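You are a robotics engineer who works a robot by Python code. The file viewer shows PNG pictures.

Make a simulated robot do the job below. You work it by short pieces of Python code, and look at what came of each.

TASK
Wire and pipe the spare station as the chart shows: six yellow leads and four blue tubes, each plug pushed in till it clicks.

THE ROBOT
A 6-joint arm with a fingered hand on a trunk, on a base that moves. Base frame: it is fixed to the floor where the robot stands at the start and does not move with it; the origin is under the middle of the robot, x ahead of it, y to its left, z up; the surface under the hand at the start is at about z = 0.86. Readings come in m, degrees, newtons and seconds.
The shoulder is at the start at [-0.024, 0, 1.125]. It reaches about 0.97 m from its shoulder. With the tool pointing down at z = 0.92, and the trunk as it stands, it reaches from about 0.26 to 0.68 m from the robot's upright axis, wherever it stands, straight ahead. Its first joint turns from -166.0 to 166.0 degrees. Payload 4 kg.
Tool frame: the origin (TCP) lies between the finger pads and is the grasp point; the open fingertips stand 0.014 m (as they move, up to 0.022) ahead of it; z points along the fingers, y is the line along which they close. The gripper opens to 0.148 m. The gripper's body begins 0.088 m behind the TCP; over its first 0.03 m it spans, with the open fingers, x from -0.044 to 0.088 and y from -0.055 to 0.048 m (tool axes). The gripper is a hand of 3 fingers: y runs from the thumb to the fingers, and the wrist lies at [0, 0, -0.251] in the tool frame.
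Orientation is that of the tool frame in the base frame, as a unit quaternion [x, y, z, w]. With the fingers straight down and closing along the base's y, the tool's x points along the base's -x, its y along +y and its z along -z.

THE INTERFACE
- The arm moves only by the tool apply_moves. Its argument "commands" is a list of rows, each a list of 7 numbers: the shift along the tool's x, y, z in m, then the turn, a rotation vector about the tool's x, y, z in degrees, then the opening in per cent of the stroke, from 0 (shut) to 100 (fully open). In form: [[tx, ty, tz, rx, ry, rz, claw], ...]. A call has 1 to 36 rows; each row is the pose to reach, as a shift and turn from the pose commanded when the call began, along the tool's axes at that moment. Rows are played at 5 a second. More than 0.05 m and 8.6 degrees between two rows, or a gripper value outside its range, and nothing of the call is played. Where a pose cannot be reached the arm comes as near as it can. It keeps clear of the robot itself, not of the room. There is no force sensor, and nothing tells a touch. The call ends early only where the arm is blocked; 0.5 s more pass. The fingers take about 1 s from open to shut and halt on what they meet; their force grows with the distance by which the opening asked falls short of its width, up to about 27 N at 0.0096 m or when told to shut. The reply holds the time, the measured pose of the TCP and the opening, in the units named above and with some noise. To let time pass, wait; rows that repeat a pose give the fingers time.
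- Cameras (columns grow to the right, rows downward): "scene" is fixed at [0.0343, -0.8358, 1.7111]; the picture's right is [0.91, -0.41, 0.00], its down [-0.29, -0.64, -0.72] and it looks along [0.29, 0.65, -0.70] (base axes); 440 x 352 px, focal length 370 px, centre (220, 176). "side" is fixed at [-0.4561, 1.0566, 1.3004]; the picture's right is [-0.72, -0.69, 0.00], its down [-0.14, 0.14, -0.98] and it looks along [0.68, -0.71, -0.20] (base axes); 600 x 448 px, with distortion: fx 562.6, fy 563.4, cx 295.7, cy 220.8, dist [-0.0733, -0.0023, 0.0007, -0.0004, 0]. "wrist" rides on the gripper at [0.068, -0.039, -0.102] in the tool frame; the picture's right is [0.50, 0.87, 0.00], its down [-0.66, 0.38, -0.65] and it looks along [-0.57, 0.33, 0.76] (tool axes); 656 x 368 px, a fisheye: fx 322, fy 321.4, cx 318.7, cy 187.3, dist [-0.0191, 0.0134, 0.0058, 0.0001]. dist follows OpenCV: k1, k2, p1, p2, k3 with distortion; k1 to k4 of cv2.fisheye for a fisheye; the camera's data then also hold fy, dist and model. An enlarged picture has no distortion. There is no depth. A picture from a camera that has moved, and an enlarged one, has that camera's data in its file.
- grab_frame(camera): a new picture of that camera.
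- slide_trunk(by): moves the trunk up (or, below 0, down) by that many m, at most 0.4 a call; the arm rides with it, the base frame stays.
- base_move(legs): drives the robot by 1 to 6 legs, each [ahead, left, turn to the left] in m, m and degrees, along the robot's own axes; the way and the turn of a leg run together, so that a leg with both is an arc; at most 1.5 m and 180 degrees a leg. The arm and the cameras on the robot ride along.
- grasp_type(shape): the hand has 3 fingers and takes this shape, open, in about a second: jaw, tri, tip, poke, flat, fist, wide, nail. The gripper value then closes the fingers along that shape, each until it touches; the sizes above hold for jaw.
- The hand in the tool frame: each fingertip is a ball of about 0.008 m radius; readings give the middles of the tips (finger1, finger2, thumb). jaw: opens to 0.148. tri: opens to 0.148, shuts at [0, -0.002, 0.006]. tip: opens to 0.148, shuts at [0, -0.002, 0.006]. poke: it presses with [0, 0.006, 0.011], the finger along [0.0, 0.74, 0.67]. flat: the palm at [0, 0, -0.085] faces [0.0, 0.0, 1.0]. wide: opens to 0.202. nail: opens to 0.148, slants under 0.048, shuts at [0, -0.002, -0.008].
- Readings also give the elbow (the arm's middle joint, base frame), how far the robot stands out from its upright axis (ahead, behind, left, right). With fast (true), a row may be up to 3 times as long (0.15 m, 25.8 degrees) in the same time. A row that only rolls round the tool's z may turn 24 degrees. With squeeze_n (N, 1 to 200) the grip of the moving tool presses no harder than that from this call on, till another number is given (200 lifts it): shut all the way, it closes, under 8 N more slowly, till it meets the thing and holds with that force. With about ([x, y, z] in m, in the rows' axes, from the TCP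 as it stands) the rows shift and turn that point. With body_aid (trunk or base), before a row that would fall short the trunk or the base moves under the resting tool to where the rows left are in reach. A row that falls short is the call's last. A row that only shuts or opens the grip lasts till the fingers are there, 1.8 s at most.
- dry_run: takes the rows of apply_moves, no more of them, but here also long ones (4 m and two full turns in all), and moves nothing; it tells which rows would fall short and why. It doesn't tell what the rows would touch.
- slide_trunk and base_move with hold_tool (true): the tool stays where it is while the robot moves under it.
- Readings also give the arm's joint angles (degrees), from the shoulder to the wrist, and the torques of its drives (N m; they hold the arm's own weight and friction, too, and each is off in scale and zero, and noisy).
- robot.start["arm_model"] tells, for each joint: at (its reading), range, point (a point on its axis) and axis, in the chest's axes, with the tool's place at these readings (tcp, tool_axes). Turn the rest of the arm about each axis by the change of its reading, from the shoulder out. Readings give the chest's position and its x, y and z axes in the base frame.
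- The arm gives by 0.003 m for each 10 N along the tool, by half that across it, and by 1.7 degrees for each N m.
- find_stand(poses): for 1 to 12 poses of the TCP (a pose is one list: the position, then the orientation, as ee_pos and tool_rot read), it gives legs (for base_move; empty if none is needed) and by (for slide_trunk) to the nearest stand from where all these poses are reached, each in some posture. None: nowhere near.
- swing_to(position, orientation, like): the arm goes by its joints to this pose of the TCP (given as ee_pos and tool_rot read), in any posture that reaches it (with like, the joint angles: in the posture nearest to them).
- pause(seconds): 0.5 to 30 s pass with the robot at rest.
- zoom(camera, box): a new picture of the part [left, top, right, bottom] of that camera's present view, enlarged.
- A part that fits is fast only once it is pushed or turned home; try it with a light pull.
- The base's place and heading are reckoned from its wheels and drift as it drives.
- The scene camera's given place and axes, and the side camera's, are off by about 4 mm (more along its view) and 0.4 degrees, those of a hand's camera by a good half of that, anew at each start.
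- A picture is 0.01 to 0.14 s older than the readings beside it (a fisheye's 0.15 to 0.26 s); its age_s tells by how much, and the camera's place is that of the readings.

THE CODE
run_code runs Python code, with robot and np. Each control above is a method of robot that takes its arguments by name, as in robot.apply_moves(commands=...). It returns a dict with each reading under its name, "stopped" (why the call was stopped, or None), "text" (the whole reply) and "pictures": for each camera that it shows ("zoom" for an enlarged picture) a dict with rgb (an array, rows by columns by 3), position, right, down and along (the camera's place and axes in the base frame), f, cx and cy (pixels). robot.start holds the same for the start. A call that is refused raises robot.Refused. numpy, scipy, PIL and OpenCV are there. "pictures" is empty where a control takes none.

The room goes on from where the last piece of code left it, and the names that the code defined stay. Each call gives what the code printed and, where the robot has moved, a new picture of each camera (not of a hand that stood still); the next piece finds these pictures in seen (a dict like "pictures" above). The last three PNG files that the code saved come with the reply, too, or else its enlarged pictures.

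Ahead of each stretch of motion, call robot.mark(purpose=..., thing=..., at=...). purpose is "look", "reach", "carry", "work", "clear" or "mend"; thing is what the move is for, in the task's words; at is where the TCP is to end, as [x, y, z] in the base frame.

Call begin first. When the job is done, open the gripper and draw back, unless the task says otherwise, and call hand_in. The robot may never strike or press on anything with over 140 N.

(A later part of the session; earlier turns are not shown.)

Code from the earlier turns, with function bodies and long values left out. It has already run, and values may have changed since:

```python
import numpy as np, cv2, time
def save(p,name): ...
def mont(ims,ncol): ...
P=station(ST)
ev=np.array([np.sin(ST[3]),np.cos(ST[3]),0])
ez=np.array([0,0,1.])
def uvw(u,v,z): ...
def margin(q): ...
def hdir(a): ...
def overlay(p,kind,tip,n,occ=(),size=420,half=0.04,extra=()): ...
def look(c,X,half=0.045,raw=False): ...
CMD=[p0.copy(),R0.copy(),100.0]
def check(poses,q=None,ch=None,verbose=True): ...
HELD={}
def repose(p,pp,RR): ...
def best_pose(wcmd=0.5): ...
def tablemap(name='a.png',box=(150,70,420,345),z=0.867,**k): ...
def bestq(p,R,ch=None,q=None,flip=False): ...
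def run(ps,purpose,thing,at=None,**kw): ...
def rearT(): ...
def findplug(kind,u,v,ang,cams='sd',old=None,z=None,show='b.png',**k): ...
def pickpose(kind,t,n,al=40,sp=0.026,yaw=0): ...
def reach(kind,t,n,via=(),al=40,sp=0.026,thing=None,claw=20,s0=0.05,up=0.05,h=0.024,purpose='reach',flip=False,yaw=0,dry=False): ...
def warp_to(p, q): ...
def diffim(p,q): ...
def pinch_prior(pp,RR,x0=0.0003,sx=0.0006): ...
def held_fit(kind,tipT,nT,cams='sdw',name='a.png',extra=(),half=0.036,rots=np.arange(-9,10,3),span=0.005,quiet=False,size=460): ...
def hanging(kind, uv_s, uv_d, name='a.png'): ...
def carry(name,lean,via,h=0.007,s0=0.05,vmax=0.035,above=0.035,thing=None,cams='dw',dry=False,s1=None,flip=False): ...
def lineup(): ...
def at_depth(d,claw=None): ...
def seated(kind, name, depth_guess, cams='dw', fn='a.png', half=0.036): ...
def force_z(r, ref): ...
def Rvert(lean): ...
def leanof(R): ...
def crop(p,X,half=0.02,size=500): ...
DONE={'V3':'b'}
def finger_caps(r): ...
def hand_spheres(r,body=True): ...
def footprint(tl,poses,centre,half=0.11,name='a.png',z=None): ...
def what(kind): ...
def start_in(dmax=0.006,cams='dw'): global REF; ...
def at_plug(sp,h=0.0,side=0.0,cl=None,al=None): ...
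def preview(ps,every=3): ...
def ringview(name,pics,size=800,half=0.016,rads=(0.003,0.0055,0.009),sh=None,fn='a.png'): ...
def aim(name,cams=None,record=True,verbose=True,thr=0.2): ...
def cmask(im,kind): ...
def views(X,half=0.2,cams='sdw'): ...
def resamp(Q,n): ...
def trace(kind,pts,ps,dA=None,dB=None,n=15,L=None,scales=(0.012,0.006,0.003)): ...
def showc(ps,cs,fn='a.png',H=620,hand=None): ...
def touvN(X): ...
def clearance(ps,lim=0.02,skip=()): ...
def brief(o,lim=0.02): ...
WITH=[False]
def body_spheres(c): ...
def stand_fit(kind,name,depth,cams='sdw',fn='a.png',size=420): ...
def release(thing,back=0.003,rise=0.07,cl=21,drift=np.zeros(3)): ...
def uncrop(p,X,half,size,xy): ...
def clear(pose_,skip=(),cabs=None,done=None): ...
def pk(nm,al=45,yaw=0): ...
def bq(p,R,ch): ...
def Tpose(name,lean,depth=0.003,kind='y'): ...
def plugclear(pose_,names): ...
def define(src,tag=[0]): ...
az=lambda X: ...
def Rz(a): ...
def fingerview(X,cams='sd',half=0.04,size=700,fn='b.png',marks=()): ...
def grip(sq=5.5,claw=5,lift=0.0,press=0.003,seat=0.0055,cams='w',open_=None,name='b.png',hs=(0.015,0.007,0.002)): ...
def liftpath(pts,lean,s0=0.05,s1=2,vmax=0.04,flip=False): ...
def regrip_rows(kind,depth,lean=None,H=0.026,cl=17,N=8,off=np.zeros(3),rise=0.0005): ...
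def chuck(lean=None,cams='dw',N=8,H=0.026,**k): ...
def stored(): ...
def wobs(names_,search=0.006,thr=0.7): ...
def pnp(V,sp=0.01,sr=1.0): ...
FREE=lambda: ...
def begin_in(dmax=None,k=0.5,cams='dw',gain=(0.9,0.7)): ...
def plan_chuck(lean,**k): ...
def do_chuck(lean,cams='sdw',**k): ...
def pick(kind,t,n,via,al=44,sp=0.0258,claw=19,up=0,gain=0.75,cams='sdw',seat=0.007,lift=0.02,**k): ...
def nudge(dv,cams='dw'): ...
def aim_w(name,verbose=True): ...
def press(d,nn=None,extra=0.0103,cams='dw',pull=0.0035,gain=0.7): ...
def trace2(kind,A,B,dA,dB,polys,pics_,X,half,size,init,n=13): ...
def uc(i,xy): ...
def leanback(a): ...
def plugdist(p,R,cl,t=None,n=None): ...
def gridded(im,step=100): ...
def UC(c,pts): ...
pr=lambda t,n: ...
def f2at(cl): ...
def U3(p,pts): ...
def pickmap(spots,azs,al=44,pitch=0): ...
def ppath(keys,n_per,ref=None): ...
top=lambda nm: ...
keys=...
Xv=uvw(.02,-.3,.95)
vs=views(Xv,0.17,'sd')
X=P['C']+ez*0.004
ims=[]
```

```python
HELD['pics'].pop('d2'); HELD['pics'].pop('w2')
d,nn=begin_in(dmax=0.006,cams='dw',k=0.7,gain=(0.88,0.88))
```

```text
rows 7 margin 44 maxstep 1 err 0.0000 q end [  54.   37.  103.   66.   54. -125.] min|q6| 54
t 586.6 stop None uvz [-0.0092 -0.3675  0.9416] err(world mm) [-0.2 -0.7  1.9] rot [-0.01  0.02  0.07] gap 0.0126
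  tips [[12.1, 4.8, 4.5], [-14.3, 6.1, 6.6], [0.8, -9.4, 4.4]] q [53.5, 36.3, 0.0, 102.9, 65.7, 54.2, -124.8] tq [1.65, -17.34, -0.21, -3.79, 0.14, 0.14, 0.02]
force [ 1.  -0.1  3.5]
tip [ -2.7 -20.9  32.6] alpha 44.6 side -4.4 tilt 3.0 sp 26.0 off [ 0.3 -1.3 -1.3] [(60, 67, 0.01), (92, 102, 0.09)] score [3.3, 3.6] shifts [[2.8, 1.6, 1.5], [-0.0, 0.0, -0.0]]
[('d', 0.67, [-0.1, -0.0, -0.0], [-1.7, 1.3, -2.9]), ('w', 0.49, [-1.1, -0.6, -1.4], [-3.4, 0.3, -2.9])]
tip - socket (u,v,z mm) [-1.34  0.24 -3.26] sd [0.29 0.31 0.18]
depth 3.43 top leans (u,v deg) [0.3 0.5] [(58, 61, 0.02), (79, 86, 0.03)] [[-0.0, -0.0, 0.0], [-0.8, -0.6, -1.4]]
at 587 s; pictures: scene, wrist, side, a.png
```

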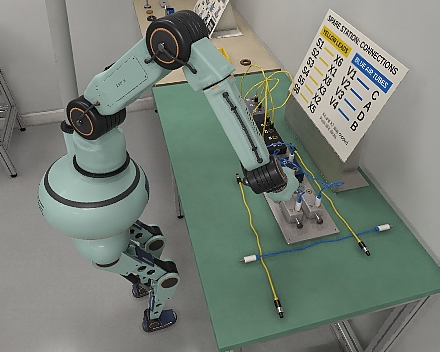

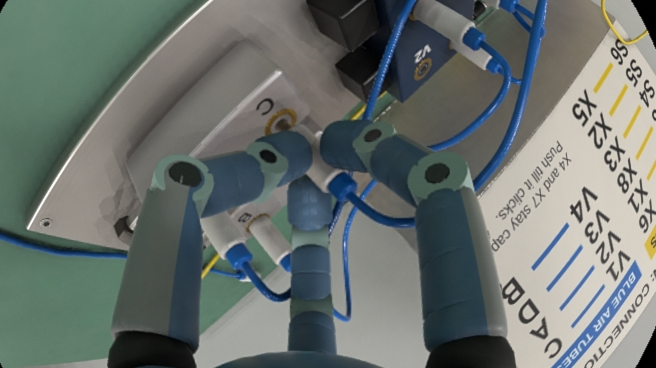

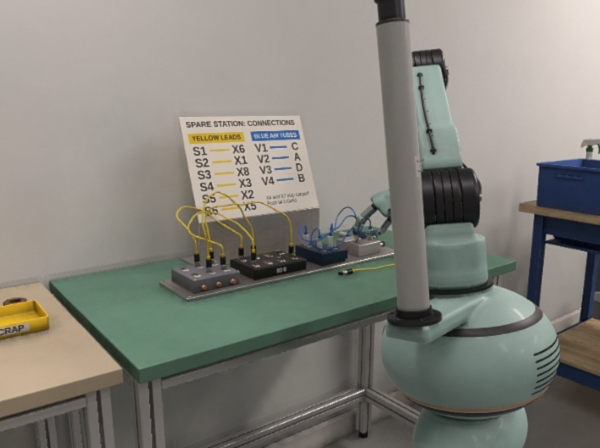

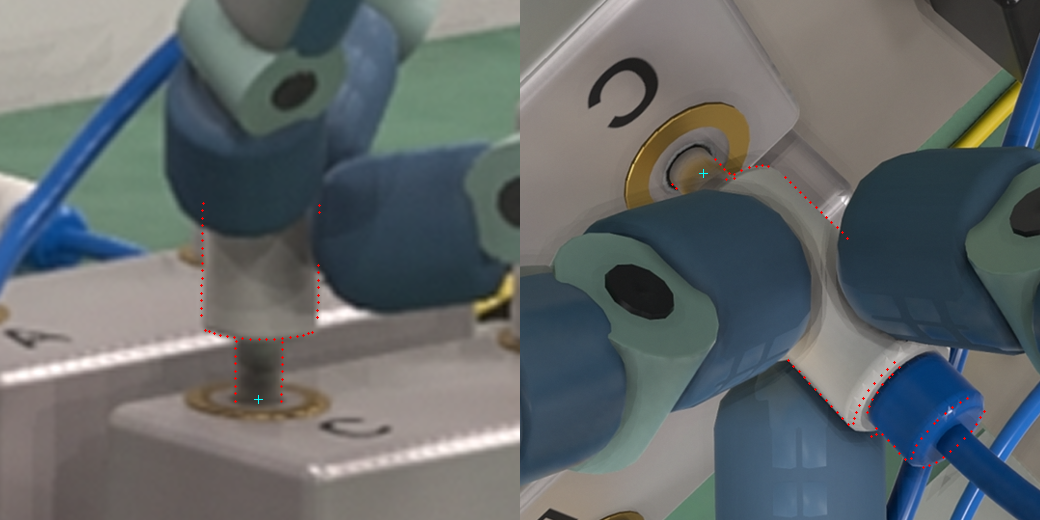

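```python
ps=stand_up(232,H=0.024,dry=True)
o=clearance(ps)
if min(v[0] for k,v in o.items() if k[0]!='c' or k in('chart','cyl'))>0.0015:
    d,nn=stand_up(232,H=0.024)
    vs=views(uvw(.02,-.33,.95),0.13,'sd'); showc(vs,[],'b.png')
```

```text
g0 [-0.   8.2  5. ] h0 25.0
rows 9 margin 44 maxstep 9 err 0.0000 q end [ 36.  34.  90.   6.  51. -82.] min|q6| 48
clear mm(row): cV3 -10(6) cyl 5(0) pD 18(0)
clear mm(row): cV3 -10(6) cyl 5(0) pD 18(0)
g0 [-0.   8.2  5. ] h0 25.0
rows 9 margin 44 maxstep 9 err 0.0000 q end [ 36.  34.  90.   6.  51. -82.] min|q6| 48
t 588.9 stop None uvz [-0.0021 -0.364   0.946 ] err(world mm) [-1.5 -0.7 -0.5] rot [ 0.09  0.21 -0.09] gap 0.0187
  tips [[15.7, 9.4, 6.0], [-14.1, 8.9, 5.8], [-0.3, -16.7, 6.2]] q [35.9, 33.7, 0.0, 89.7, 5.6, 50.7, -82.0] tq [0.72, -20.24, -0.11, -6.43, -0.01, 0.0, 0.07]
depth 2.70 top leans (u,v deg) [-1.3  3.2] [(20, 20, 0.01), (97, 106, 0.02), (124, 134, 0.05)] [[-0.0, 0.0, -0.0], [-0.0, -0.0, 0.0], [-1.0, -0.9, -1.1]]
axis in hand [1.6 3. ]
at 589 s; pictures: scene, wrist, side, a.png, b.png
```

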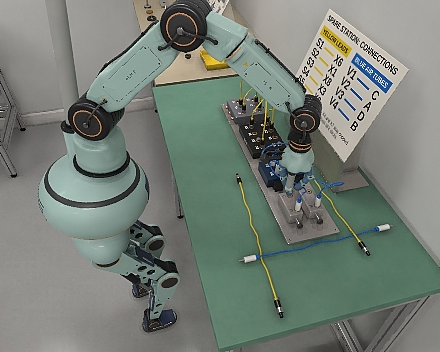

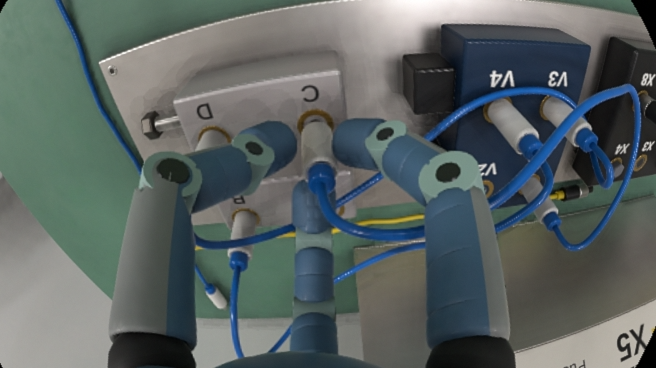

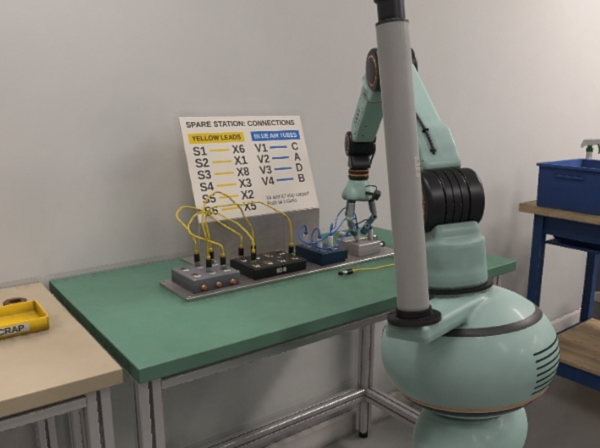

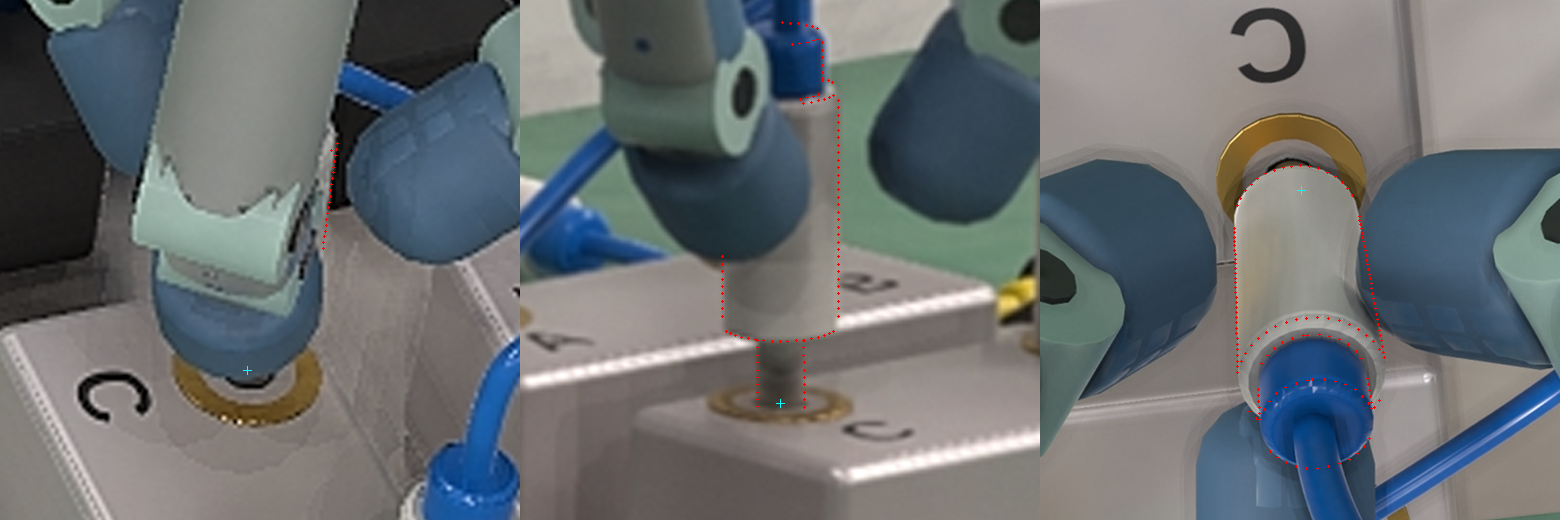

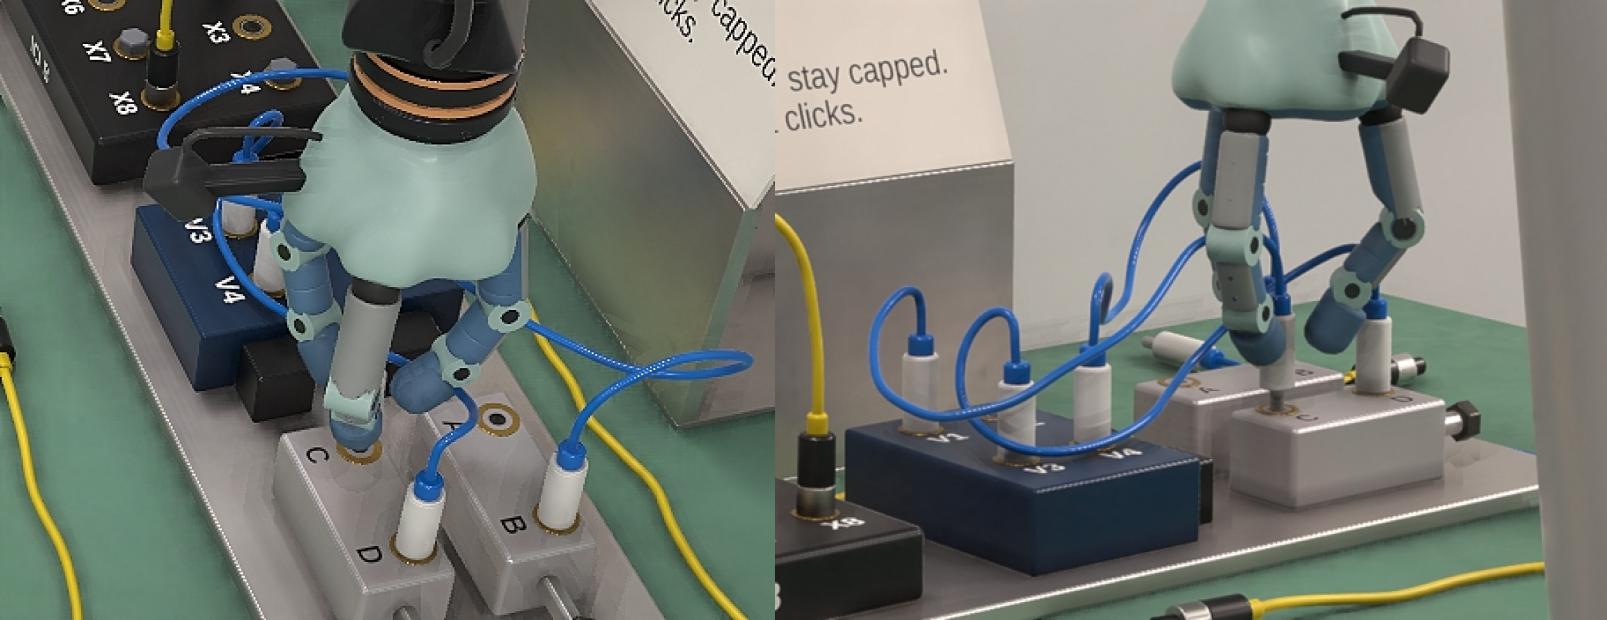

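```python
define('''
def shut_c(k=0.65,cams='sdw',fn='b.png'):
    dv=CMD[1]@np.r_[(INS['xy']-[0,0.0005])*k,0]; p=CMD[0]+dv
    go([(p,CMD[1],CMD[2]),(p,CMD[1],2),(p,CMD[1],2)],squeeze_n=20); INS['d'],INS['nn']=stand_fit(HELD['kind'],HELD['name'],0.0023,cams=cams,size=520,fn=fn)
    pp,RR=best_pose(0.6); t=P[HELD['name']]+INS['nn']*INS['d']; tT=RR.T@(t-pp); nT=RR.T@INS['nn']; print('axis in hand',((tT-nT*(tT[2]-0.006)/nT[2])[:2]*1000).round(1)); return INS['d'],INS['nn']
''')
d,nn=shut_c()
if np.degrees(np.arccos(-nn[2]))<5 and d>0.002: print(press(d,nn,cams='sdw',gain=0.75))
```

```text
t 590.0 stop None uvz [-7.000e-04 -3.617e-01  9.460e-01] err(world mm) [-0.2 -0.5 -0.5] rot [-0.06  0.15 -0.09] gap 0.0104
  tips [[12.0, 6.8, 4.8], [-11.1, 5.8, 5.2], [-0.2, -11.0, 5.3]] q [35.6, 33.6, 0.0, 89.9, 5.6, 50.6, -81.7] tq [0.76, -20.28, -0.23, -6.13, 0.08, 0.1, 0.08]
depth 2.11 top leans (u,v deg) [-0.1  3.8] [(35, 35, 0.11), (91, 96, 0.04), (85, 89, 0.1)] [[-0.0, 0.0, 0.0], [0.0, 0.0, -0.0], [-1.5, -0.4, -0.4]]
axis in hand [0.6 1.6]
t 591.6 stop None uvz [-0.0014 -0.3622  0.9331] err(world mm) [-0.8  0.6  8.1] rot [-0.05 -0.11 -0.09] gap 0.0111
  tips [[11.3, 7.1, 5.8], [-11.1, 5.8, 5.2], [-0.2, -11.0, 5.3]] q [35.7, 34.9, 0.0, 90.2, 5.8, 48.8, -82.0] tq [-1.38, -9.35, -0.22, 0.13, 0.39, 0.22, 0.03]
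push force [-0.4 -2.3 20.3] hand moved 12.9
depth 13.68 top leans (u,v deg) [-0.5  2. ] [(15, 15, 0.07), (76, 76, 0.1), (91, 100, 0.1)] [[-0.0, -0.0, -0.0], [0.0, 0.0, 0.0], [-2.1, 0.3, -2.7]]
t 593.0 stop None uvz [-0.0018 -0.3625  0.9357] err(world mm) [-1.2  0.4 -1.1] rot [ 0.14  0.32 -0.09] gap 0.0105
  tips [[11.3, 7.1, 5.8], [-11.1, 5.8, 5.2], [-0.2, -11.0, 5.3]] q [35.7, 34.7, 0.0, 89.9, 5.8, 49.6, -82.0] tq [1.37, -25.1, -0.26, -8.6, -0.11, 0.05, 0.1]
pull force [ 0.5  0.3 -8.5]
depth 13.41 top leans (u,v deg) [1.5 0.3] [(36, 37, 0.1), (74, 75, 0.09), (86, 89, 0.11)] [[-0.0, 0.0, 0.0], [0.0, 0.0, -0.0], [-2.0, 1.1, 0.1]]
(np.float64(0.013676344212411706), np.float64(0.013411199354738002))
at 593 s; pictures: scene, wrist, side, b.png, a.png
```

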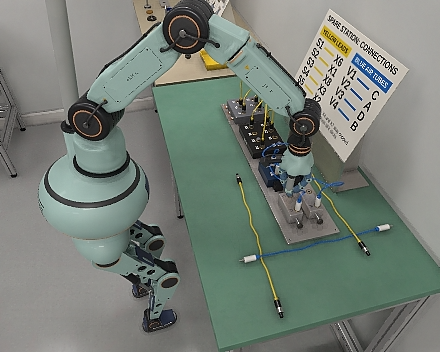

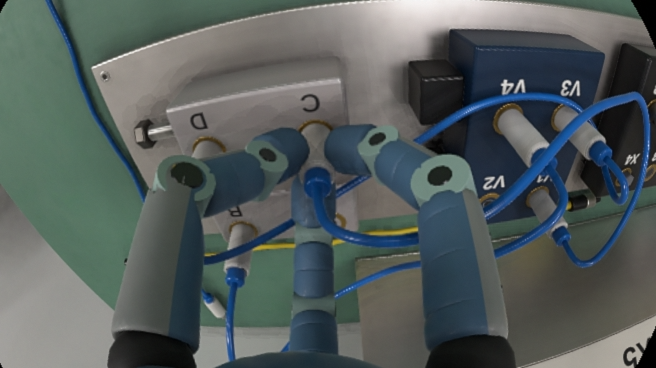

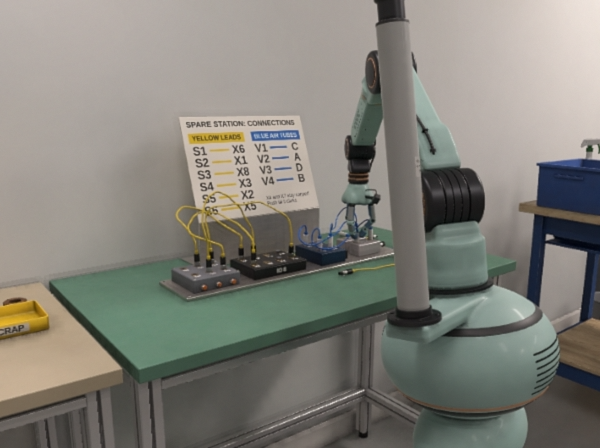

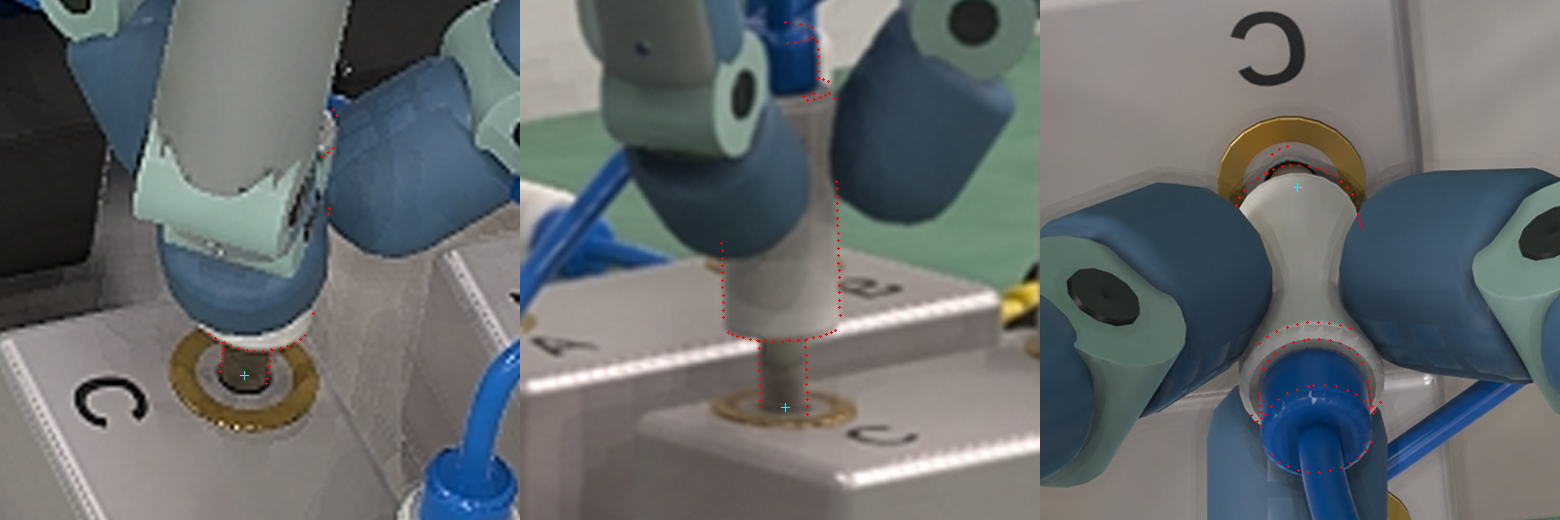

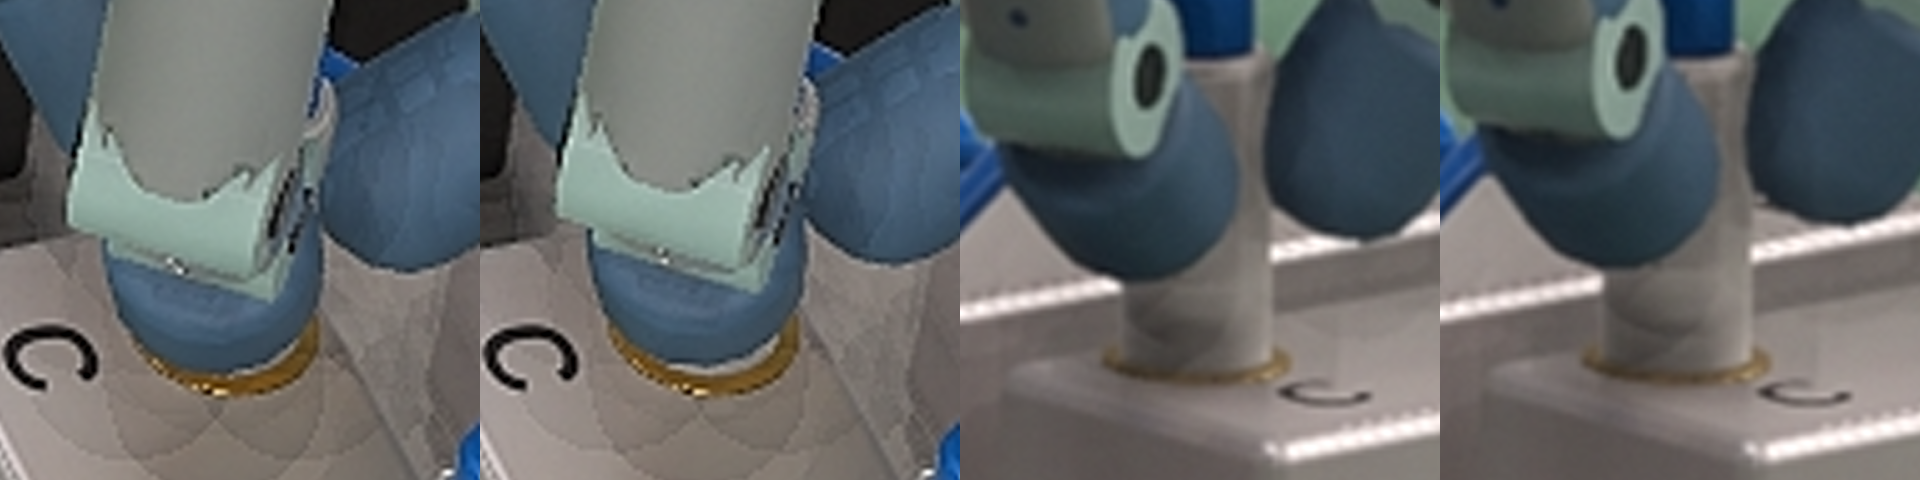

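```python
DONE['C']='b'; WITH[0]=False
t,n,_=findplug('y',.14,-.59,-88,cams='s')
for yw in (0,5,10,15):
    for al in (44,47,50):
        pg,R,pin,nh=pickpose('y',t,n,al,0.0262,yw); q=bestq(pg,R); print(yw,al,None if q is None else (q.round(0).tolist(),round(margin(q))),brief(clear((pg-ez*0.003,R,19)),0.025))
pickmap([(-.115,-.025),(-.13,-.03),(-.15,-.02),(-.115,0.0)],range(230,291,10))
leanmap('S1','y',range(75,150,10))
```

```text
tip uv [ 0.141  -0.5886  0.8672] ang -88.2 pitch 0.9 [(195, 195, 0.11)] score 5.0
0 44 ([31.0, 67.0, 47.0, -51.0, 52.0, -82.0], 45) chart -14 cV4 -8 table -5 stand 5 plate 10
0 47 ([31.0, 67.0, 45.0, -46.0, 52.0, -87.0], 43) chart -6 table -5 cV4 -2 plate 12 stand 17
0 50 ([32.0, 67.0, 43.0, -42.0, 53.0, -91.0], 41) table -5 chart 3 cV4 5 plate 15
5 44 ([31.0, 64.0, 54.0, -54.0, 46.0, -82.0], 52) cV4 -13 table -5 chart -0 plate 12 stand 12
5 47 ([32.0, 64.0, 52.0, -49.0, 46.0, -87.0], 50) cV4 -6 table -5 chart 6 plate 14 stand 22
5 50 ([33.0, 64.0, 50.0, -43.0, 47.0, -93.0], 48) table -5 cV4 1 chart 13 plate 17
10 44 ([32.0, 61.0, 59.0, -58.0, 40.0, -81.0], 57) cV4 -15 table -5 chart 14 plate 14 stand 22
10 47 ([33.0, 61.0, 57.0, -51.0, 40.0, -88.0], 55) cV4 -10 table -5 plate 17 chart 19
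10 50 ([33.0, 62.0, 55.0, -45.0, 41.0, -94.0], 53) table -5 cV4 -2 plate 19
15 44 ([33.0, 59.0, 64.0, -62.0, 34.0, -81.0], 59) cV4 -17 table -5 plate 18
15 47 ([33.0, 59.0, 62.0, -54.0, 35.0, -89.0], 59) cV4 -11 table -5 plate 20
15 50 ([34.0, 60.0, 60.0, -47.0, 36.0, -96.0], 58) table -5 cV4 -3 plate 23
(-0.115, -0.025) 230:cS5-36(m36) 240:cS5-23(m39) 250:cS52(m43) 260:plate10(m43) 270:plate14(m38) 280:plate19(m33) 290:plate24(m27)
(-0.13, -0.03) 230:cS5-22(m38) 240:cS5-9(m41) 250:cS516(m44) 260:plate20(m40) 270:plate26(m35) 280:plate33(m30) 290:plate39(m24)
(-0.15, -0.02) 230:cS5-12(m39) 240:cS58(m42) 250:plate32(m42) 260:plate37(m38) 270:plate43(m33) 280:plate51(m28) 290:plate59(m22)
(-0.115, 0.0) 230:cS5-46(m34) 240:cS5-20(m37) 250:plate8(m40) 260:plate10(m44) 270:plate14(m41) 280:plate19(m36) 290:plate24(m30)
S1 95(m12 q6 103): S 9, pS2 23 | cX1 29
  105(m25 q6 90): S 9, pS2 21 | cX1 27
  115(m35 q6 80): S 9, pS2 19 | cX1 25
  125(m44 q6 71): S 9, pS2 17 | cX5 20
  135(m51 q6 62): S 9, pS2 14 | cX5 14
  145(m52 q6 54): S 9, pS2 12 | cX5 7
at 593 s; pictures: b.png
```

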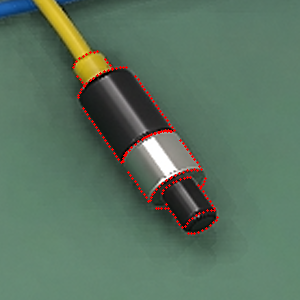

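```python
p,R=CMD[0].copy(),CMD[1].copy(); a=hdir(225)
st=[(p-ez*0.002,R,19),(p-ez*0.001,R,19),(p+ez*0.013+a*0.001,R,19),(p+ez*0.04+a*0.010,R,19),(p+ez*0.065+a*0.02,R,19)]
via=[uvw(.02,-.46,1.025),uvw(.10,-.57,.99)]
ps=leave_reach(st,'y',t,n,via,al=47,yaw=7,s0=0.05,pre=ez*0.035-ev*0.02); preview(ps[5:])
```

```text
rows 17 margin 51 maxstep 7 err 0.0000 q end [ 32.  60.  56. -49.  44. -89.] min|q6| 44
clear mm(row): cV3 -7(2) cV4 4(16) pC 7(2) cyl 13(0) chart 19(16) pD 20(0)
forearm mm(row):  | last elbow [-0.17  -0.25   1.239] wrist [ 0.113 -0.381  1.087]
0 tip [-0.022 -0.412  0.978] nose az -122 pitch -45 hand lean 75/0 low 0.996 cam [-0.094 -0.382  1.121]
3 tip [ 0.02  -0.515  1.005] nose az -106 pitch -31 hand lean 82/15 low 1.012 cam [-0.052 -0.467  1.143]
6 tip [ 0.084 -0.6    0.992] nose az -91 pitch -15 hand lean 90/30 low 0.988 cam [ 0.005 -0.538  1.121]
9 tip [ 0.148 -0.607  0.929] nose az -77 pitch -2 hand lean 99/43 low 0.916 cam [ 0.061 -0.538  1.047]
11 tip [ 0.148 -0.587  0.894] nose az -77 pitch -2 hand lean 99/43 low 0.882 cam [ 0.061 -0.518  1.013]
at 593 s; pictures: none, as the robot has not moved
```

```python
r=leave_reach(st,'y',t,n,via,al=47,yaw=7,s0=0.05,pre=ez*0.035-ev*0.02,dry=False)
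vs=views(uvw(.08,-.42,.95),0.18,'sd'); showc(vs,[],'b.png',H=700)
```

```text
rows 17 margin 51 maxstep 7 err 0.0000 q end [ 32.  60.  56. -49.  44. -89.] min|q6| 44
clear mm(row): cV3 -7(2) cV4 4(16) pC 7(2) cyl 13(0) chart 19(16) pD 20(0)
forearm mm(row):  | last elbow [-0.17  -0.25   1.239] wrist [ 0.113 -0.381  1.087]
rows 5 margin 57 maxstep 3 err 0.0000 q end [ 38.  29.  89.   6.  57. -84.] min|q6| 49
rows 12 margin 51 maxstep 7 err 0.0000 q end [ 32.  60.  56. -49.  44. -89.] min|q6| 44
t 598.0 stop None uvz [ 0.1391 -0.5513  0.9026] err(world mm) [-0.5 -1.  -0.8] rot [-0.18 -0.14 -0.31] gap 0.0285
  tips [[18.8, 11.8, 5.7], [-19.3, 11.6, 6.2], [-0.3, -21.6, 6.2]] q [32.2, 60.1, 0.0, 55.9, -49.3, 44.4, -88.0] tq [1.56, -26.32, -0.05, -7.48, -0.43, 0.08, 0.01]
hand camera: shift uvz [-0.1 -0.2 -0.1] ang -87.7 [(139, 143, 0.09)] score 4.7
at 598 s; pictures: scene, wrist, side, a.png, b.png
```

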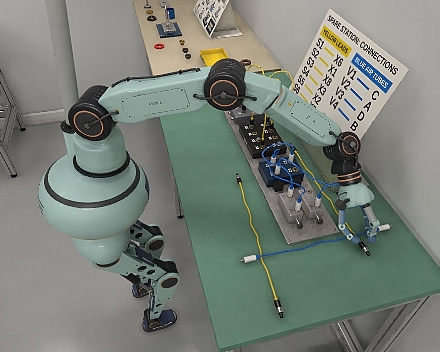

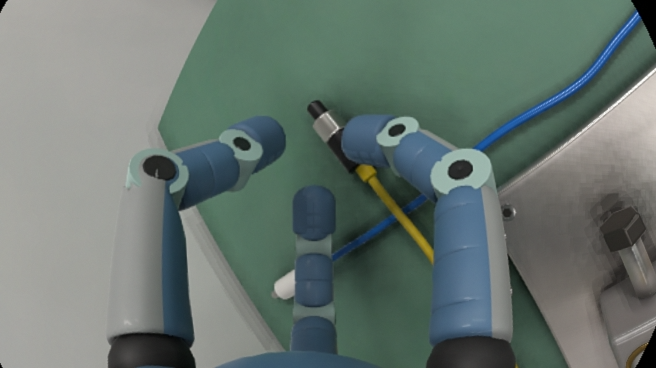

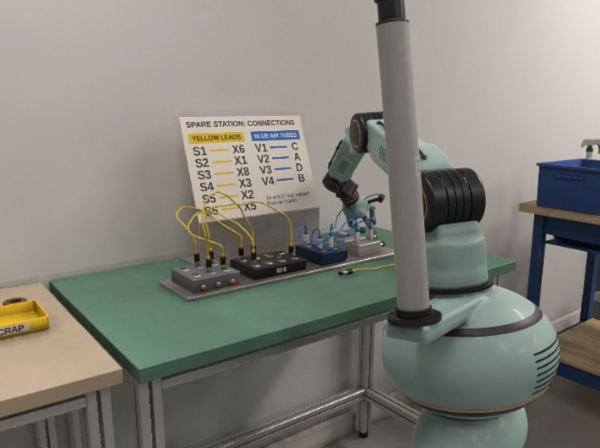

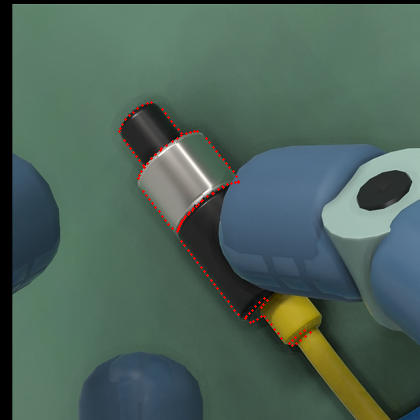

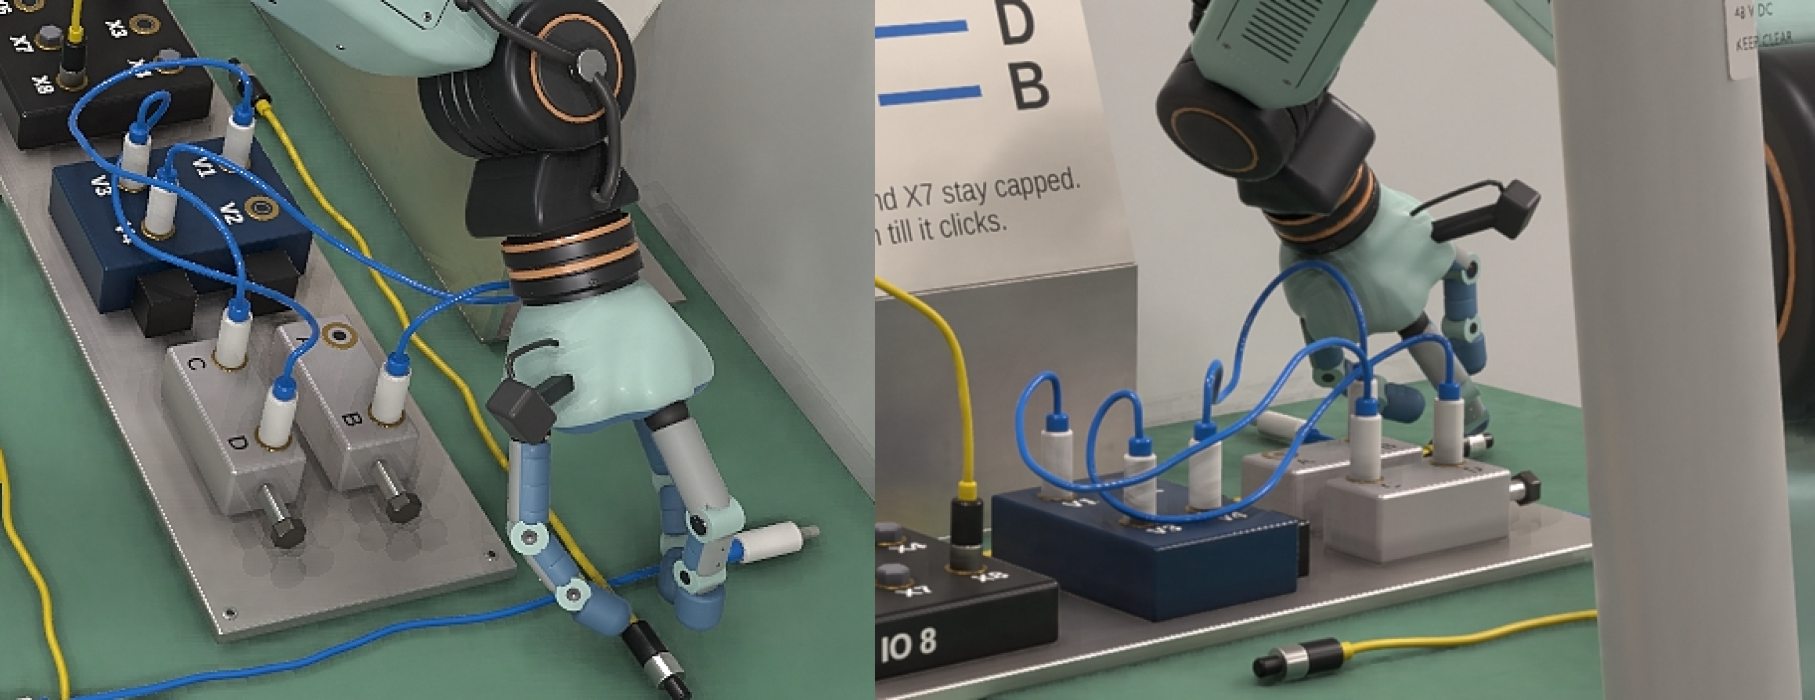

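```python
out=take(cams='sw')
keys=[(uvw(.15,-.575,1.0),Rhand(275,44,110)),(uvw(.14,-.57,1.16),Rhand(272,46,125)),(uvw(.06,-.55,1.305),Rhand(255,40,140)),(uvw(-.06,-.53,1.345),Rhand(225,25,145)),(uvw(-.16,-.40,1.345),Rhand(180,15,140)),(uvw(-.17,-.2,1.335),Rhand(135,20,125)),(uvw(-.125,-.035,1.32),Rhand(105,28,115))]
ps=kpath(keys,ref=rearT(),vmax=0.045,wmax=8.2,jmax=14); ok,qs,_=check(ps); clearance(ps,0.04); armclear(ps); preview(ps,4); print(qs[::4].round(0))
```

```text
rows 7 margin 52 maxstep 1 err 0.0000 q end [ 32.  64.  54. -50.  43. -87.] min|q6| 43
t 600.3 stop None uvz [ 0.1394 -0.5532  0.8741] err(world mm) [-0.5  1.3  1.8] rot [-0.18 -0.15 -0.02] gap 0.0199
  tips [[13.5, 4.8, 4.1], [-14.0, 4.9, 3.5], [0.2, -14.2, 4.7]] q [32.3, 63.3, 0.0, 54.5, -50.7, 42.9, -86.5] tq [0.81, -22.34, 0.06, -5.31, -0.05, -0.09, 0.0]
table force [-0.6 -0.3  4.2]
t 601.5 stop None uvz [ 0.1402 -0.5552  0.8987] err(world mm) [-0.1 -0.8 -0.6] rot [-0.18 -0.15 -0.02] gap 0.0205
  tips [[14.7, 6.3, 4.0], [-12.8, 5.9, 4.5], [0.2, -12.7, 3.3]] q [32.5, 60.7, 0.0, 55.5, -49.3, 43.8, -88.6] tq [1.38, -25.55, 0.15, -7.68, -0.49, 0.21, 0.05]
tip [  3.5 -20.2  30.9] alpha 47.5 side 5.5 tilt 90.6 sp 27.8 off [-0.1 -0.4 -0.5] [(148, 148, 0.03), (123, 135, 0.1)] score [3.5, 4.3] shifts [[0.5, 0.8, -0.2], [0.0, -0.0, 0.0]]
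rows 33 margin 21 maxstep 14 err 0.0000 q end [-26.  -7.  91. -31.  94. 110.] min|q6| 36
clear mm(row): cV4 14(0) chart 27(0) table 31(0)
forearm mm(row):  | last elbow [-0.46  -0.114  1.5  ] wrist [-0.177  0.085  1.532]
0 tip [ 0.146 -0.6    0.91 ] nose az -86 pitch 0 hand lean 101/43 low 0.901 cam [ 0.06  -0.532  1.026]
4 tip [ 0.152 -0.623  1.084] nose az -85 pitch -1 hand lean 118/46 low 1.072 cam [ 0.038 -0.563  1.177]
8 tip [ 0.105 -0.608  1.247] nose az -86 pitch -13 hand lean 134/43 low 1.238 cam [-0.026 -0.561  1.322]
12 tip [-0.024 -0.58   1.307] nose az -103 pitch -37 hand lean 144/31 low 1.314 cam [-0.145 -0.524  1.392]
16 tip [-0.133 -0.513  1.306] nose az -141 pitch -51 hand lean 145/19 low 1.322 cam [-0.219 -0.438  1.416]
20 tip [-0.191 -0.382  1.304] nose az 178 pitch -55 hand lean 139/15 low 1.321 cam [-0.233 -0.289  1.425]
24 tip [-0.191 -0.242  1.296] nose az 144 pitch -59 hand lean 129/18 low 1.313 cam [-0.196 -0.141  1.417]
28 tip [-0.172 -0.129  1.286] nose az 114 pitch -65 hand lean 122/23 low 1.302 cam [-0.155 -0.027  1.406]
32 tip [-0.122 -0.016  1.274] nose az 79 pitch -68 hand lean 115/28 low 1.289 cam [-0.088  0.082  1.394]
[[  34.   59.   55.  -47.   43.  -90.]
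 [  39.   43.   60.  -33.   36. -101.]
 [  47.   28.   58.   -2.   45. -119.]
 [  58.   19.   57.   13.   69. -106.]
 [  63.   10.   67.   12.   82.  -80.]
 [  56.   -8.   87.    7.   82.  -41.]
 [  30.  -21.   99.   -5.   81.   13.]
 [  -5.  -21.  101.  -22.   86.   69.]
 [ -26.   -7.   91.  -31.   94.  110.]]
at 602 s; pictures: scene, wrist, side, b.png
```

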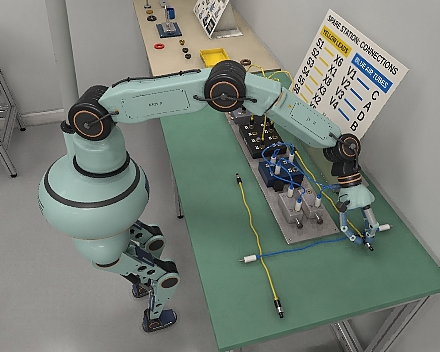

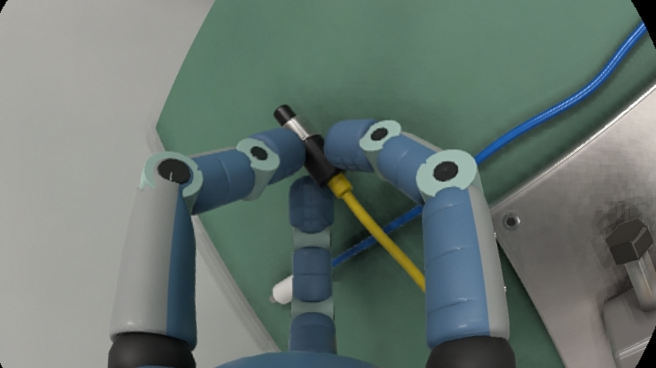

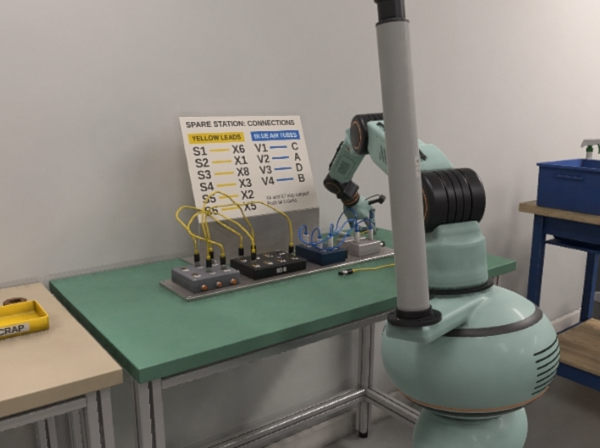

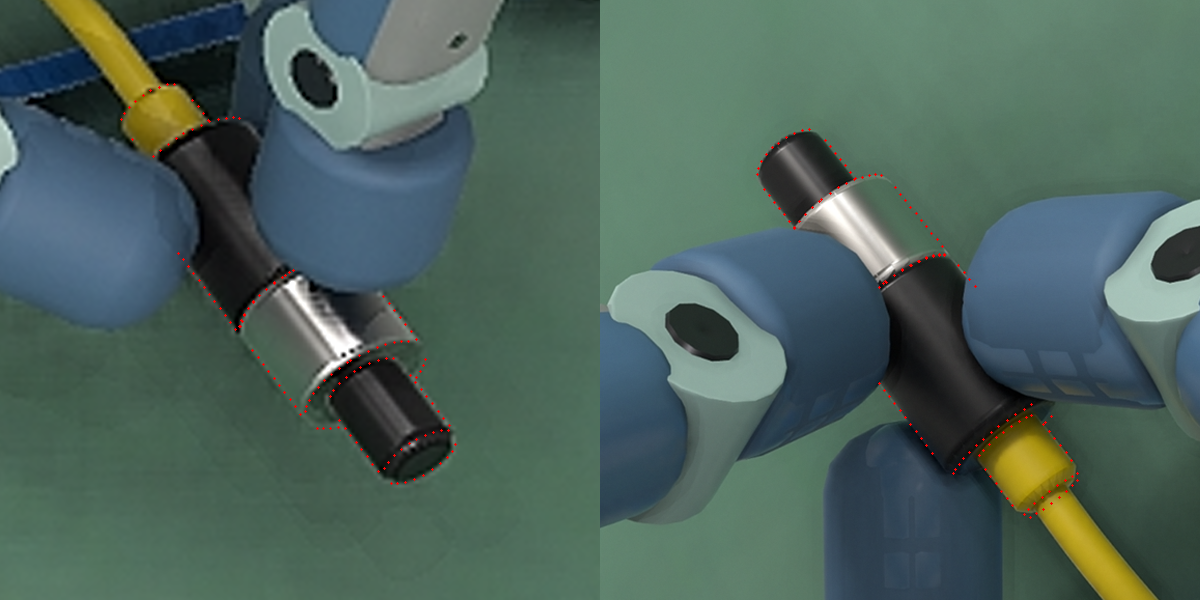

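```python
keys1=[(uvw(.152,-.575,1.0),Rhand(275,44,110)),(uvw(.145,-.565,1.16),Rhand(272,47,126)),(uvw(.105,-.545,1.27),Rhand(262,47,140)),(uvw(.06,-.545,1.335),Rhand(250,42,145))]
ps=kpath(keys1,ref=rearT(),vmax=0.036); ok,qs,_=check(ps); clearance(ps,0.04); print(qs[::3].round(0))
if ok:
    r=run(ps,'carry','yellow lead plug to S1')
    vs=views(uvw(.07,-.47,1.0),0.25,'sd'); showc(vs,[],'a.png',H=700)
```

```text
rows 15 margin 52 maxstep 8 err 0.0000 q end [  53.   23.   55.   13.   56. -115.] min|q6| 34
clear mm(row): cV4 12(0) chart 25(0) table 29(0)
[[  33.   60.   55.  -48.   43.  -90.]
 [  37.   51.   56.  -40.   39.  -96.]
 [  40.   41.   60.  -31.   36. -103.]
 [  44.   30.   64.  -10.   34. -115.]
 [  50.   23.   60.    9.   48. -117.]]
rows 15 margin 52 maxstep 8 err 0.0000 q end [  53.   23.   55.   13.   56. -115.] min|q6| 34
t 607.3 stop None uvz [ 0.0534 -0.5628  1.3342] err(world mm) [-1.  -2.1 -0.9] rot [-0.09  0.24  0.08] gap 0.0107
  tips [[8.9, 6.6, 4.7], [-8.7, 6.3, 5.3], [0.0, -12.3, 4.3]] q [53.3, 22.8, 0.0, 55.0, 12.5, 56.1, -114.9] tq [1.23, -18.83, 0.19, -7.28, -0.01, -0.76, 0.02]
at 608 s; pictures: scene, wrist, side, a.png
```

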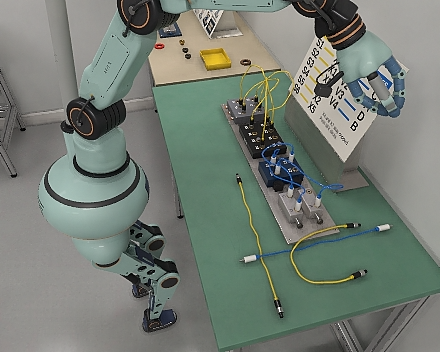

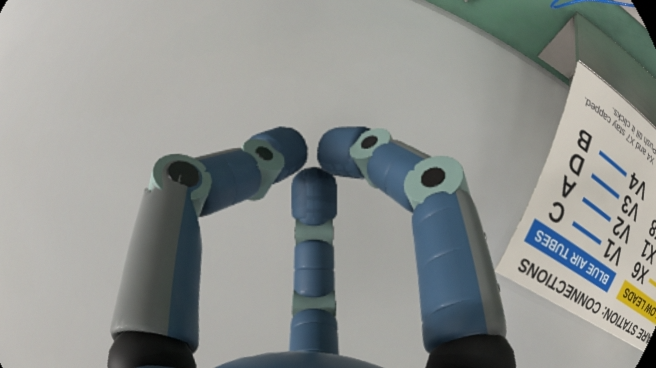

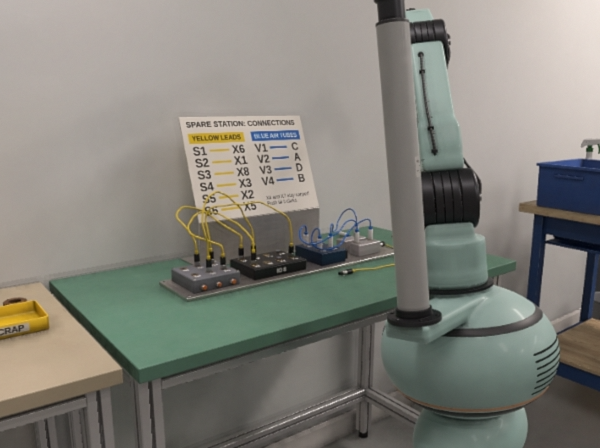

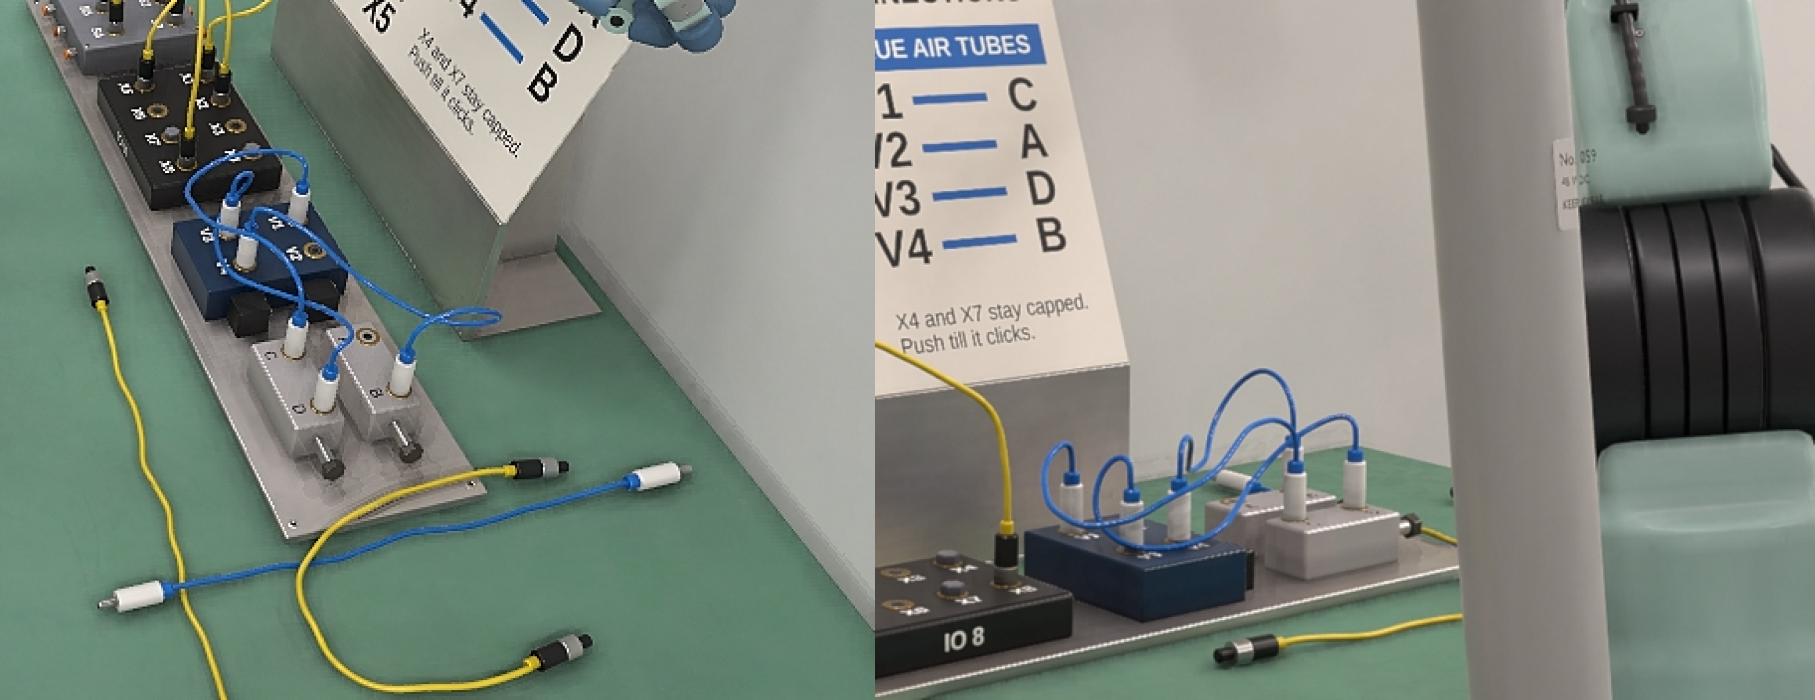

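```python
WITH[0]=False
_=tablemap('a.png'); flush(['V1','V3','V4','B','C','D'],'b.png',cams='s',size=320)
```

```text
at 608 s; pictures: a.png, b.png
```

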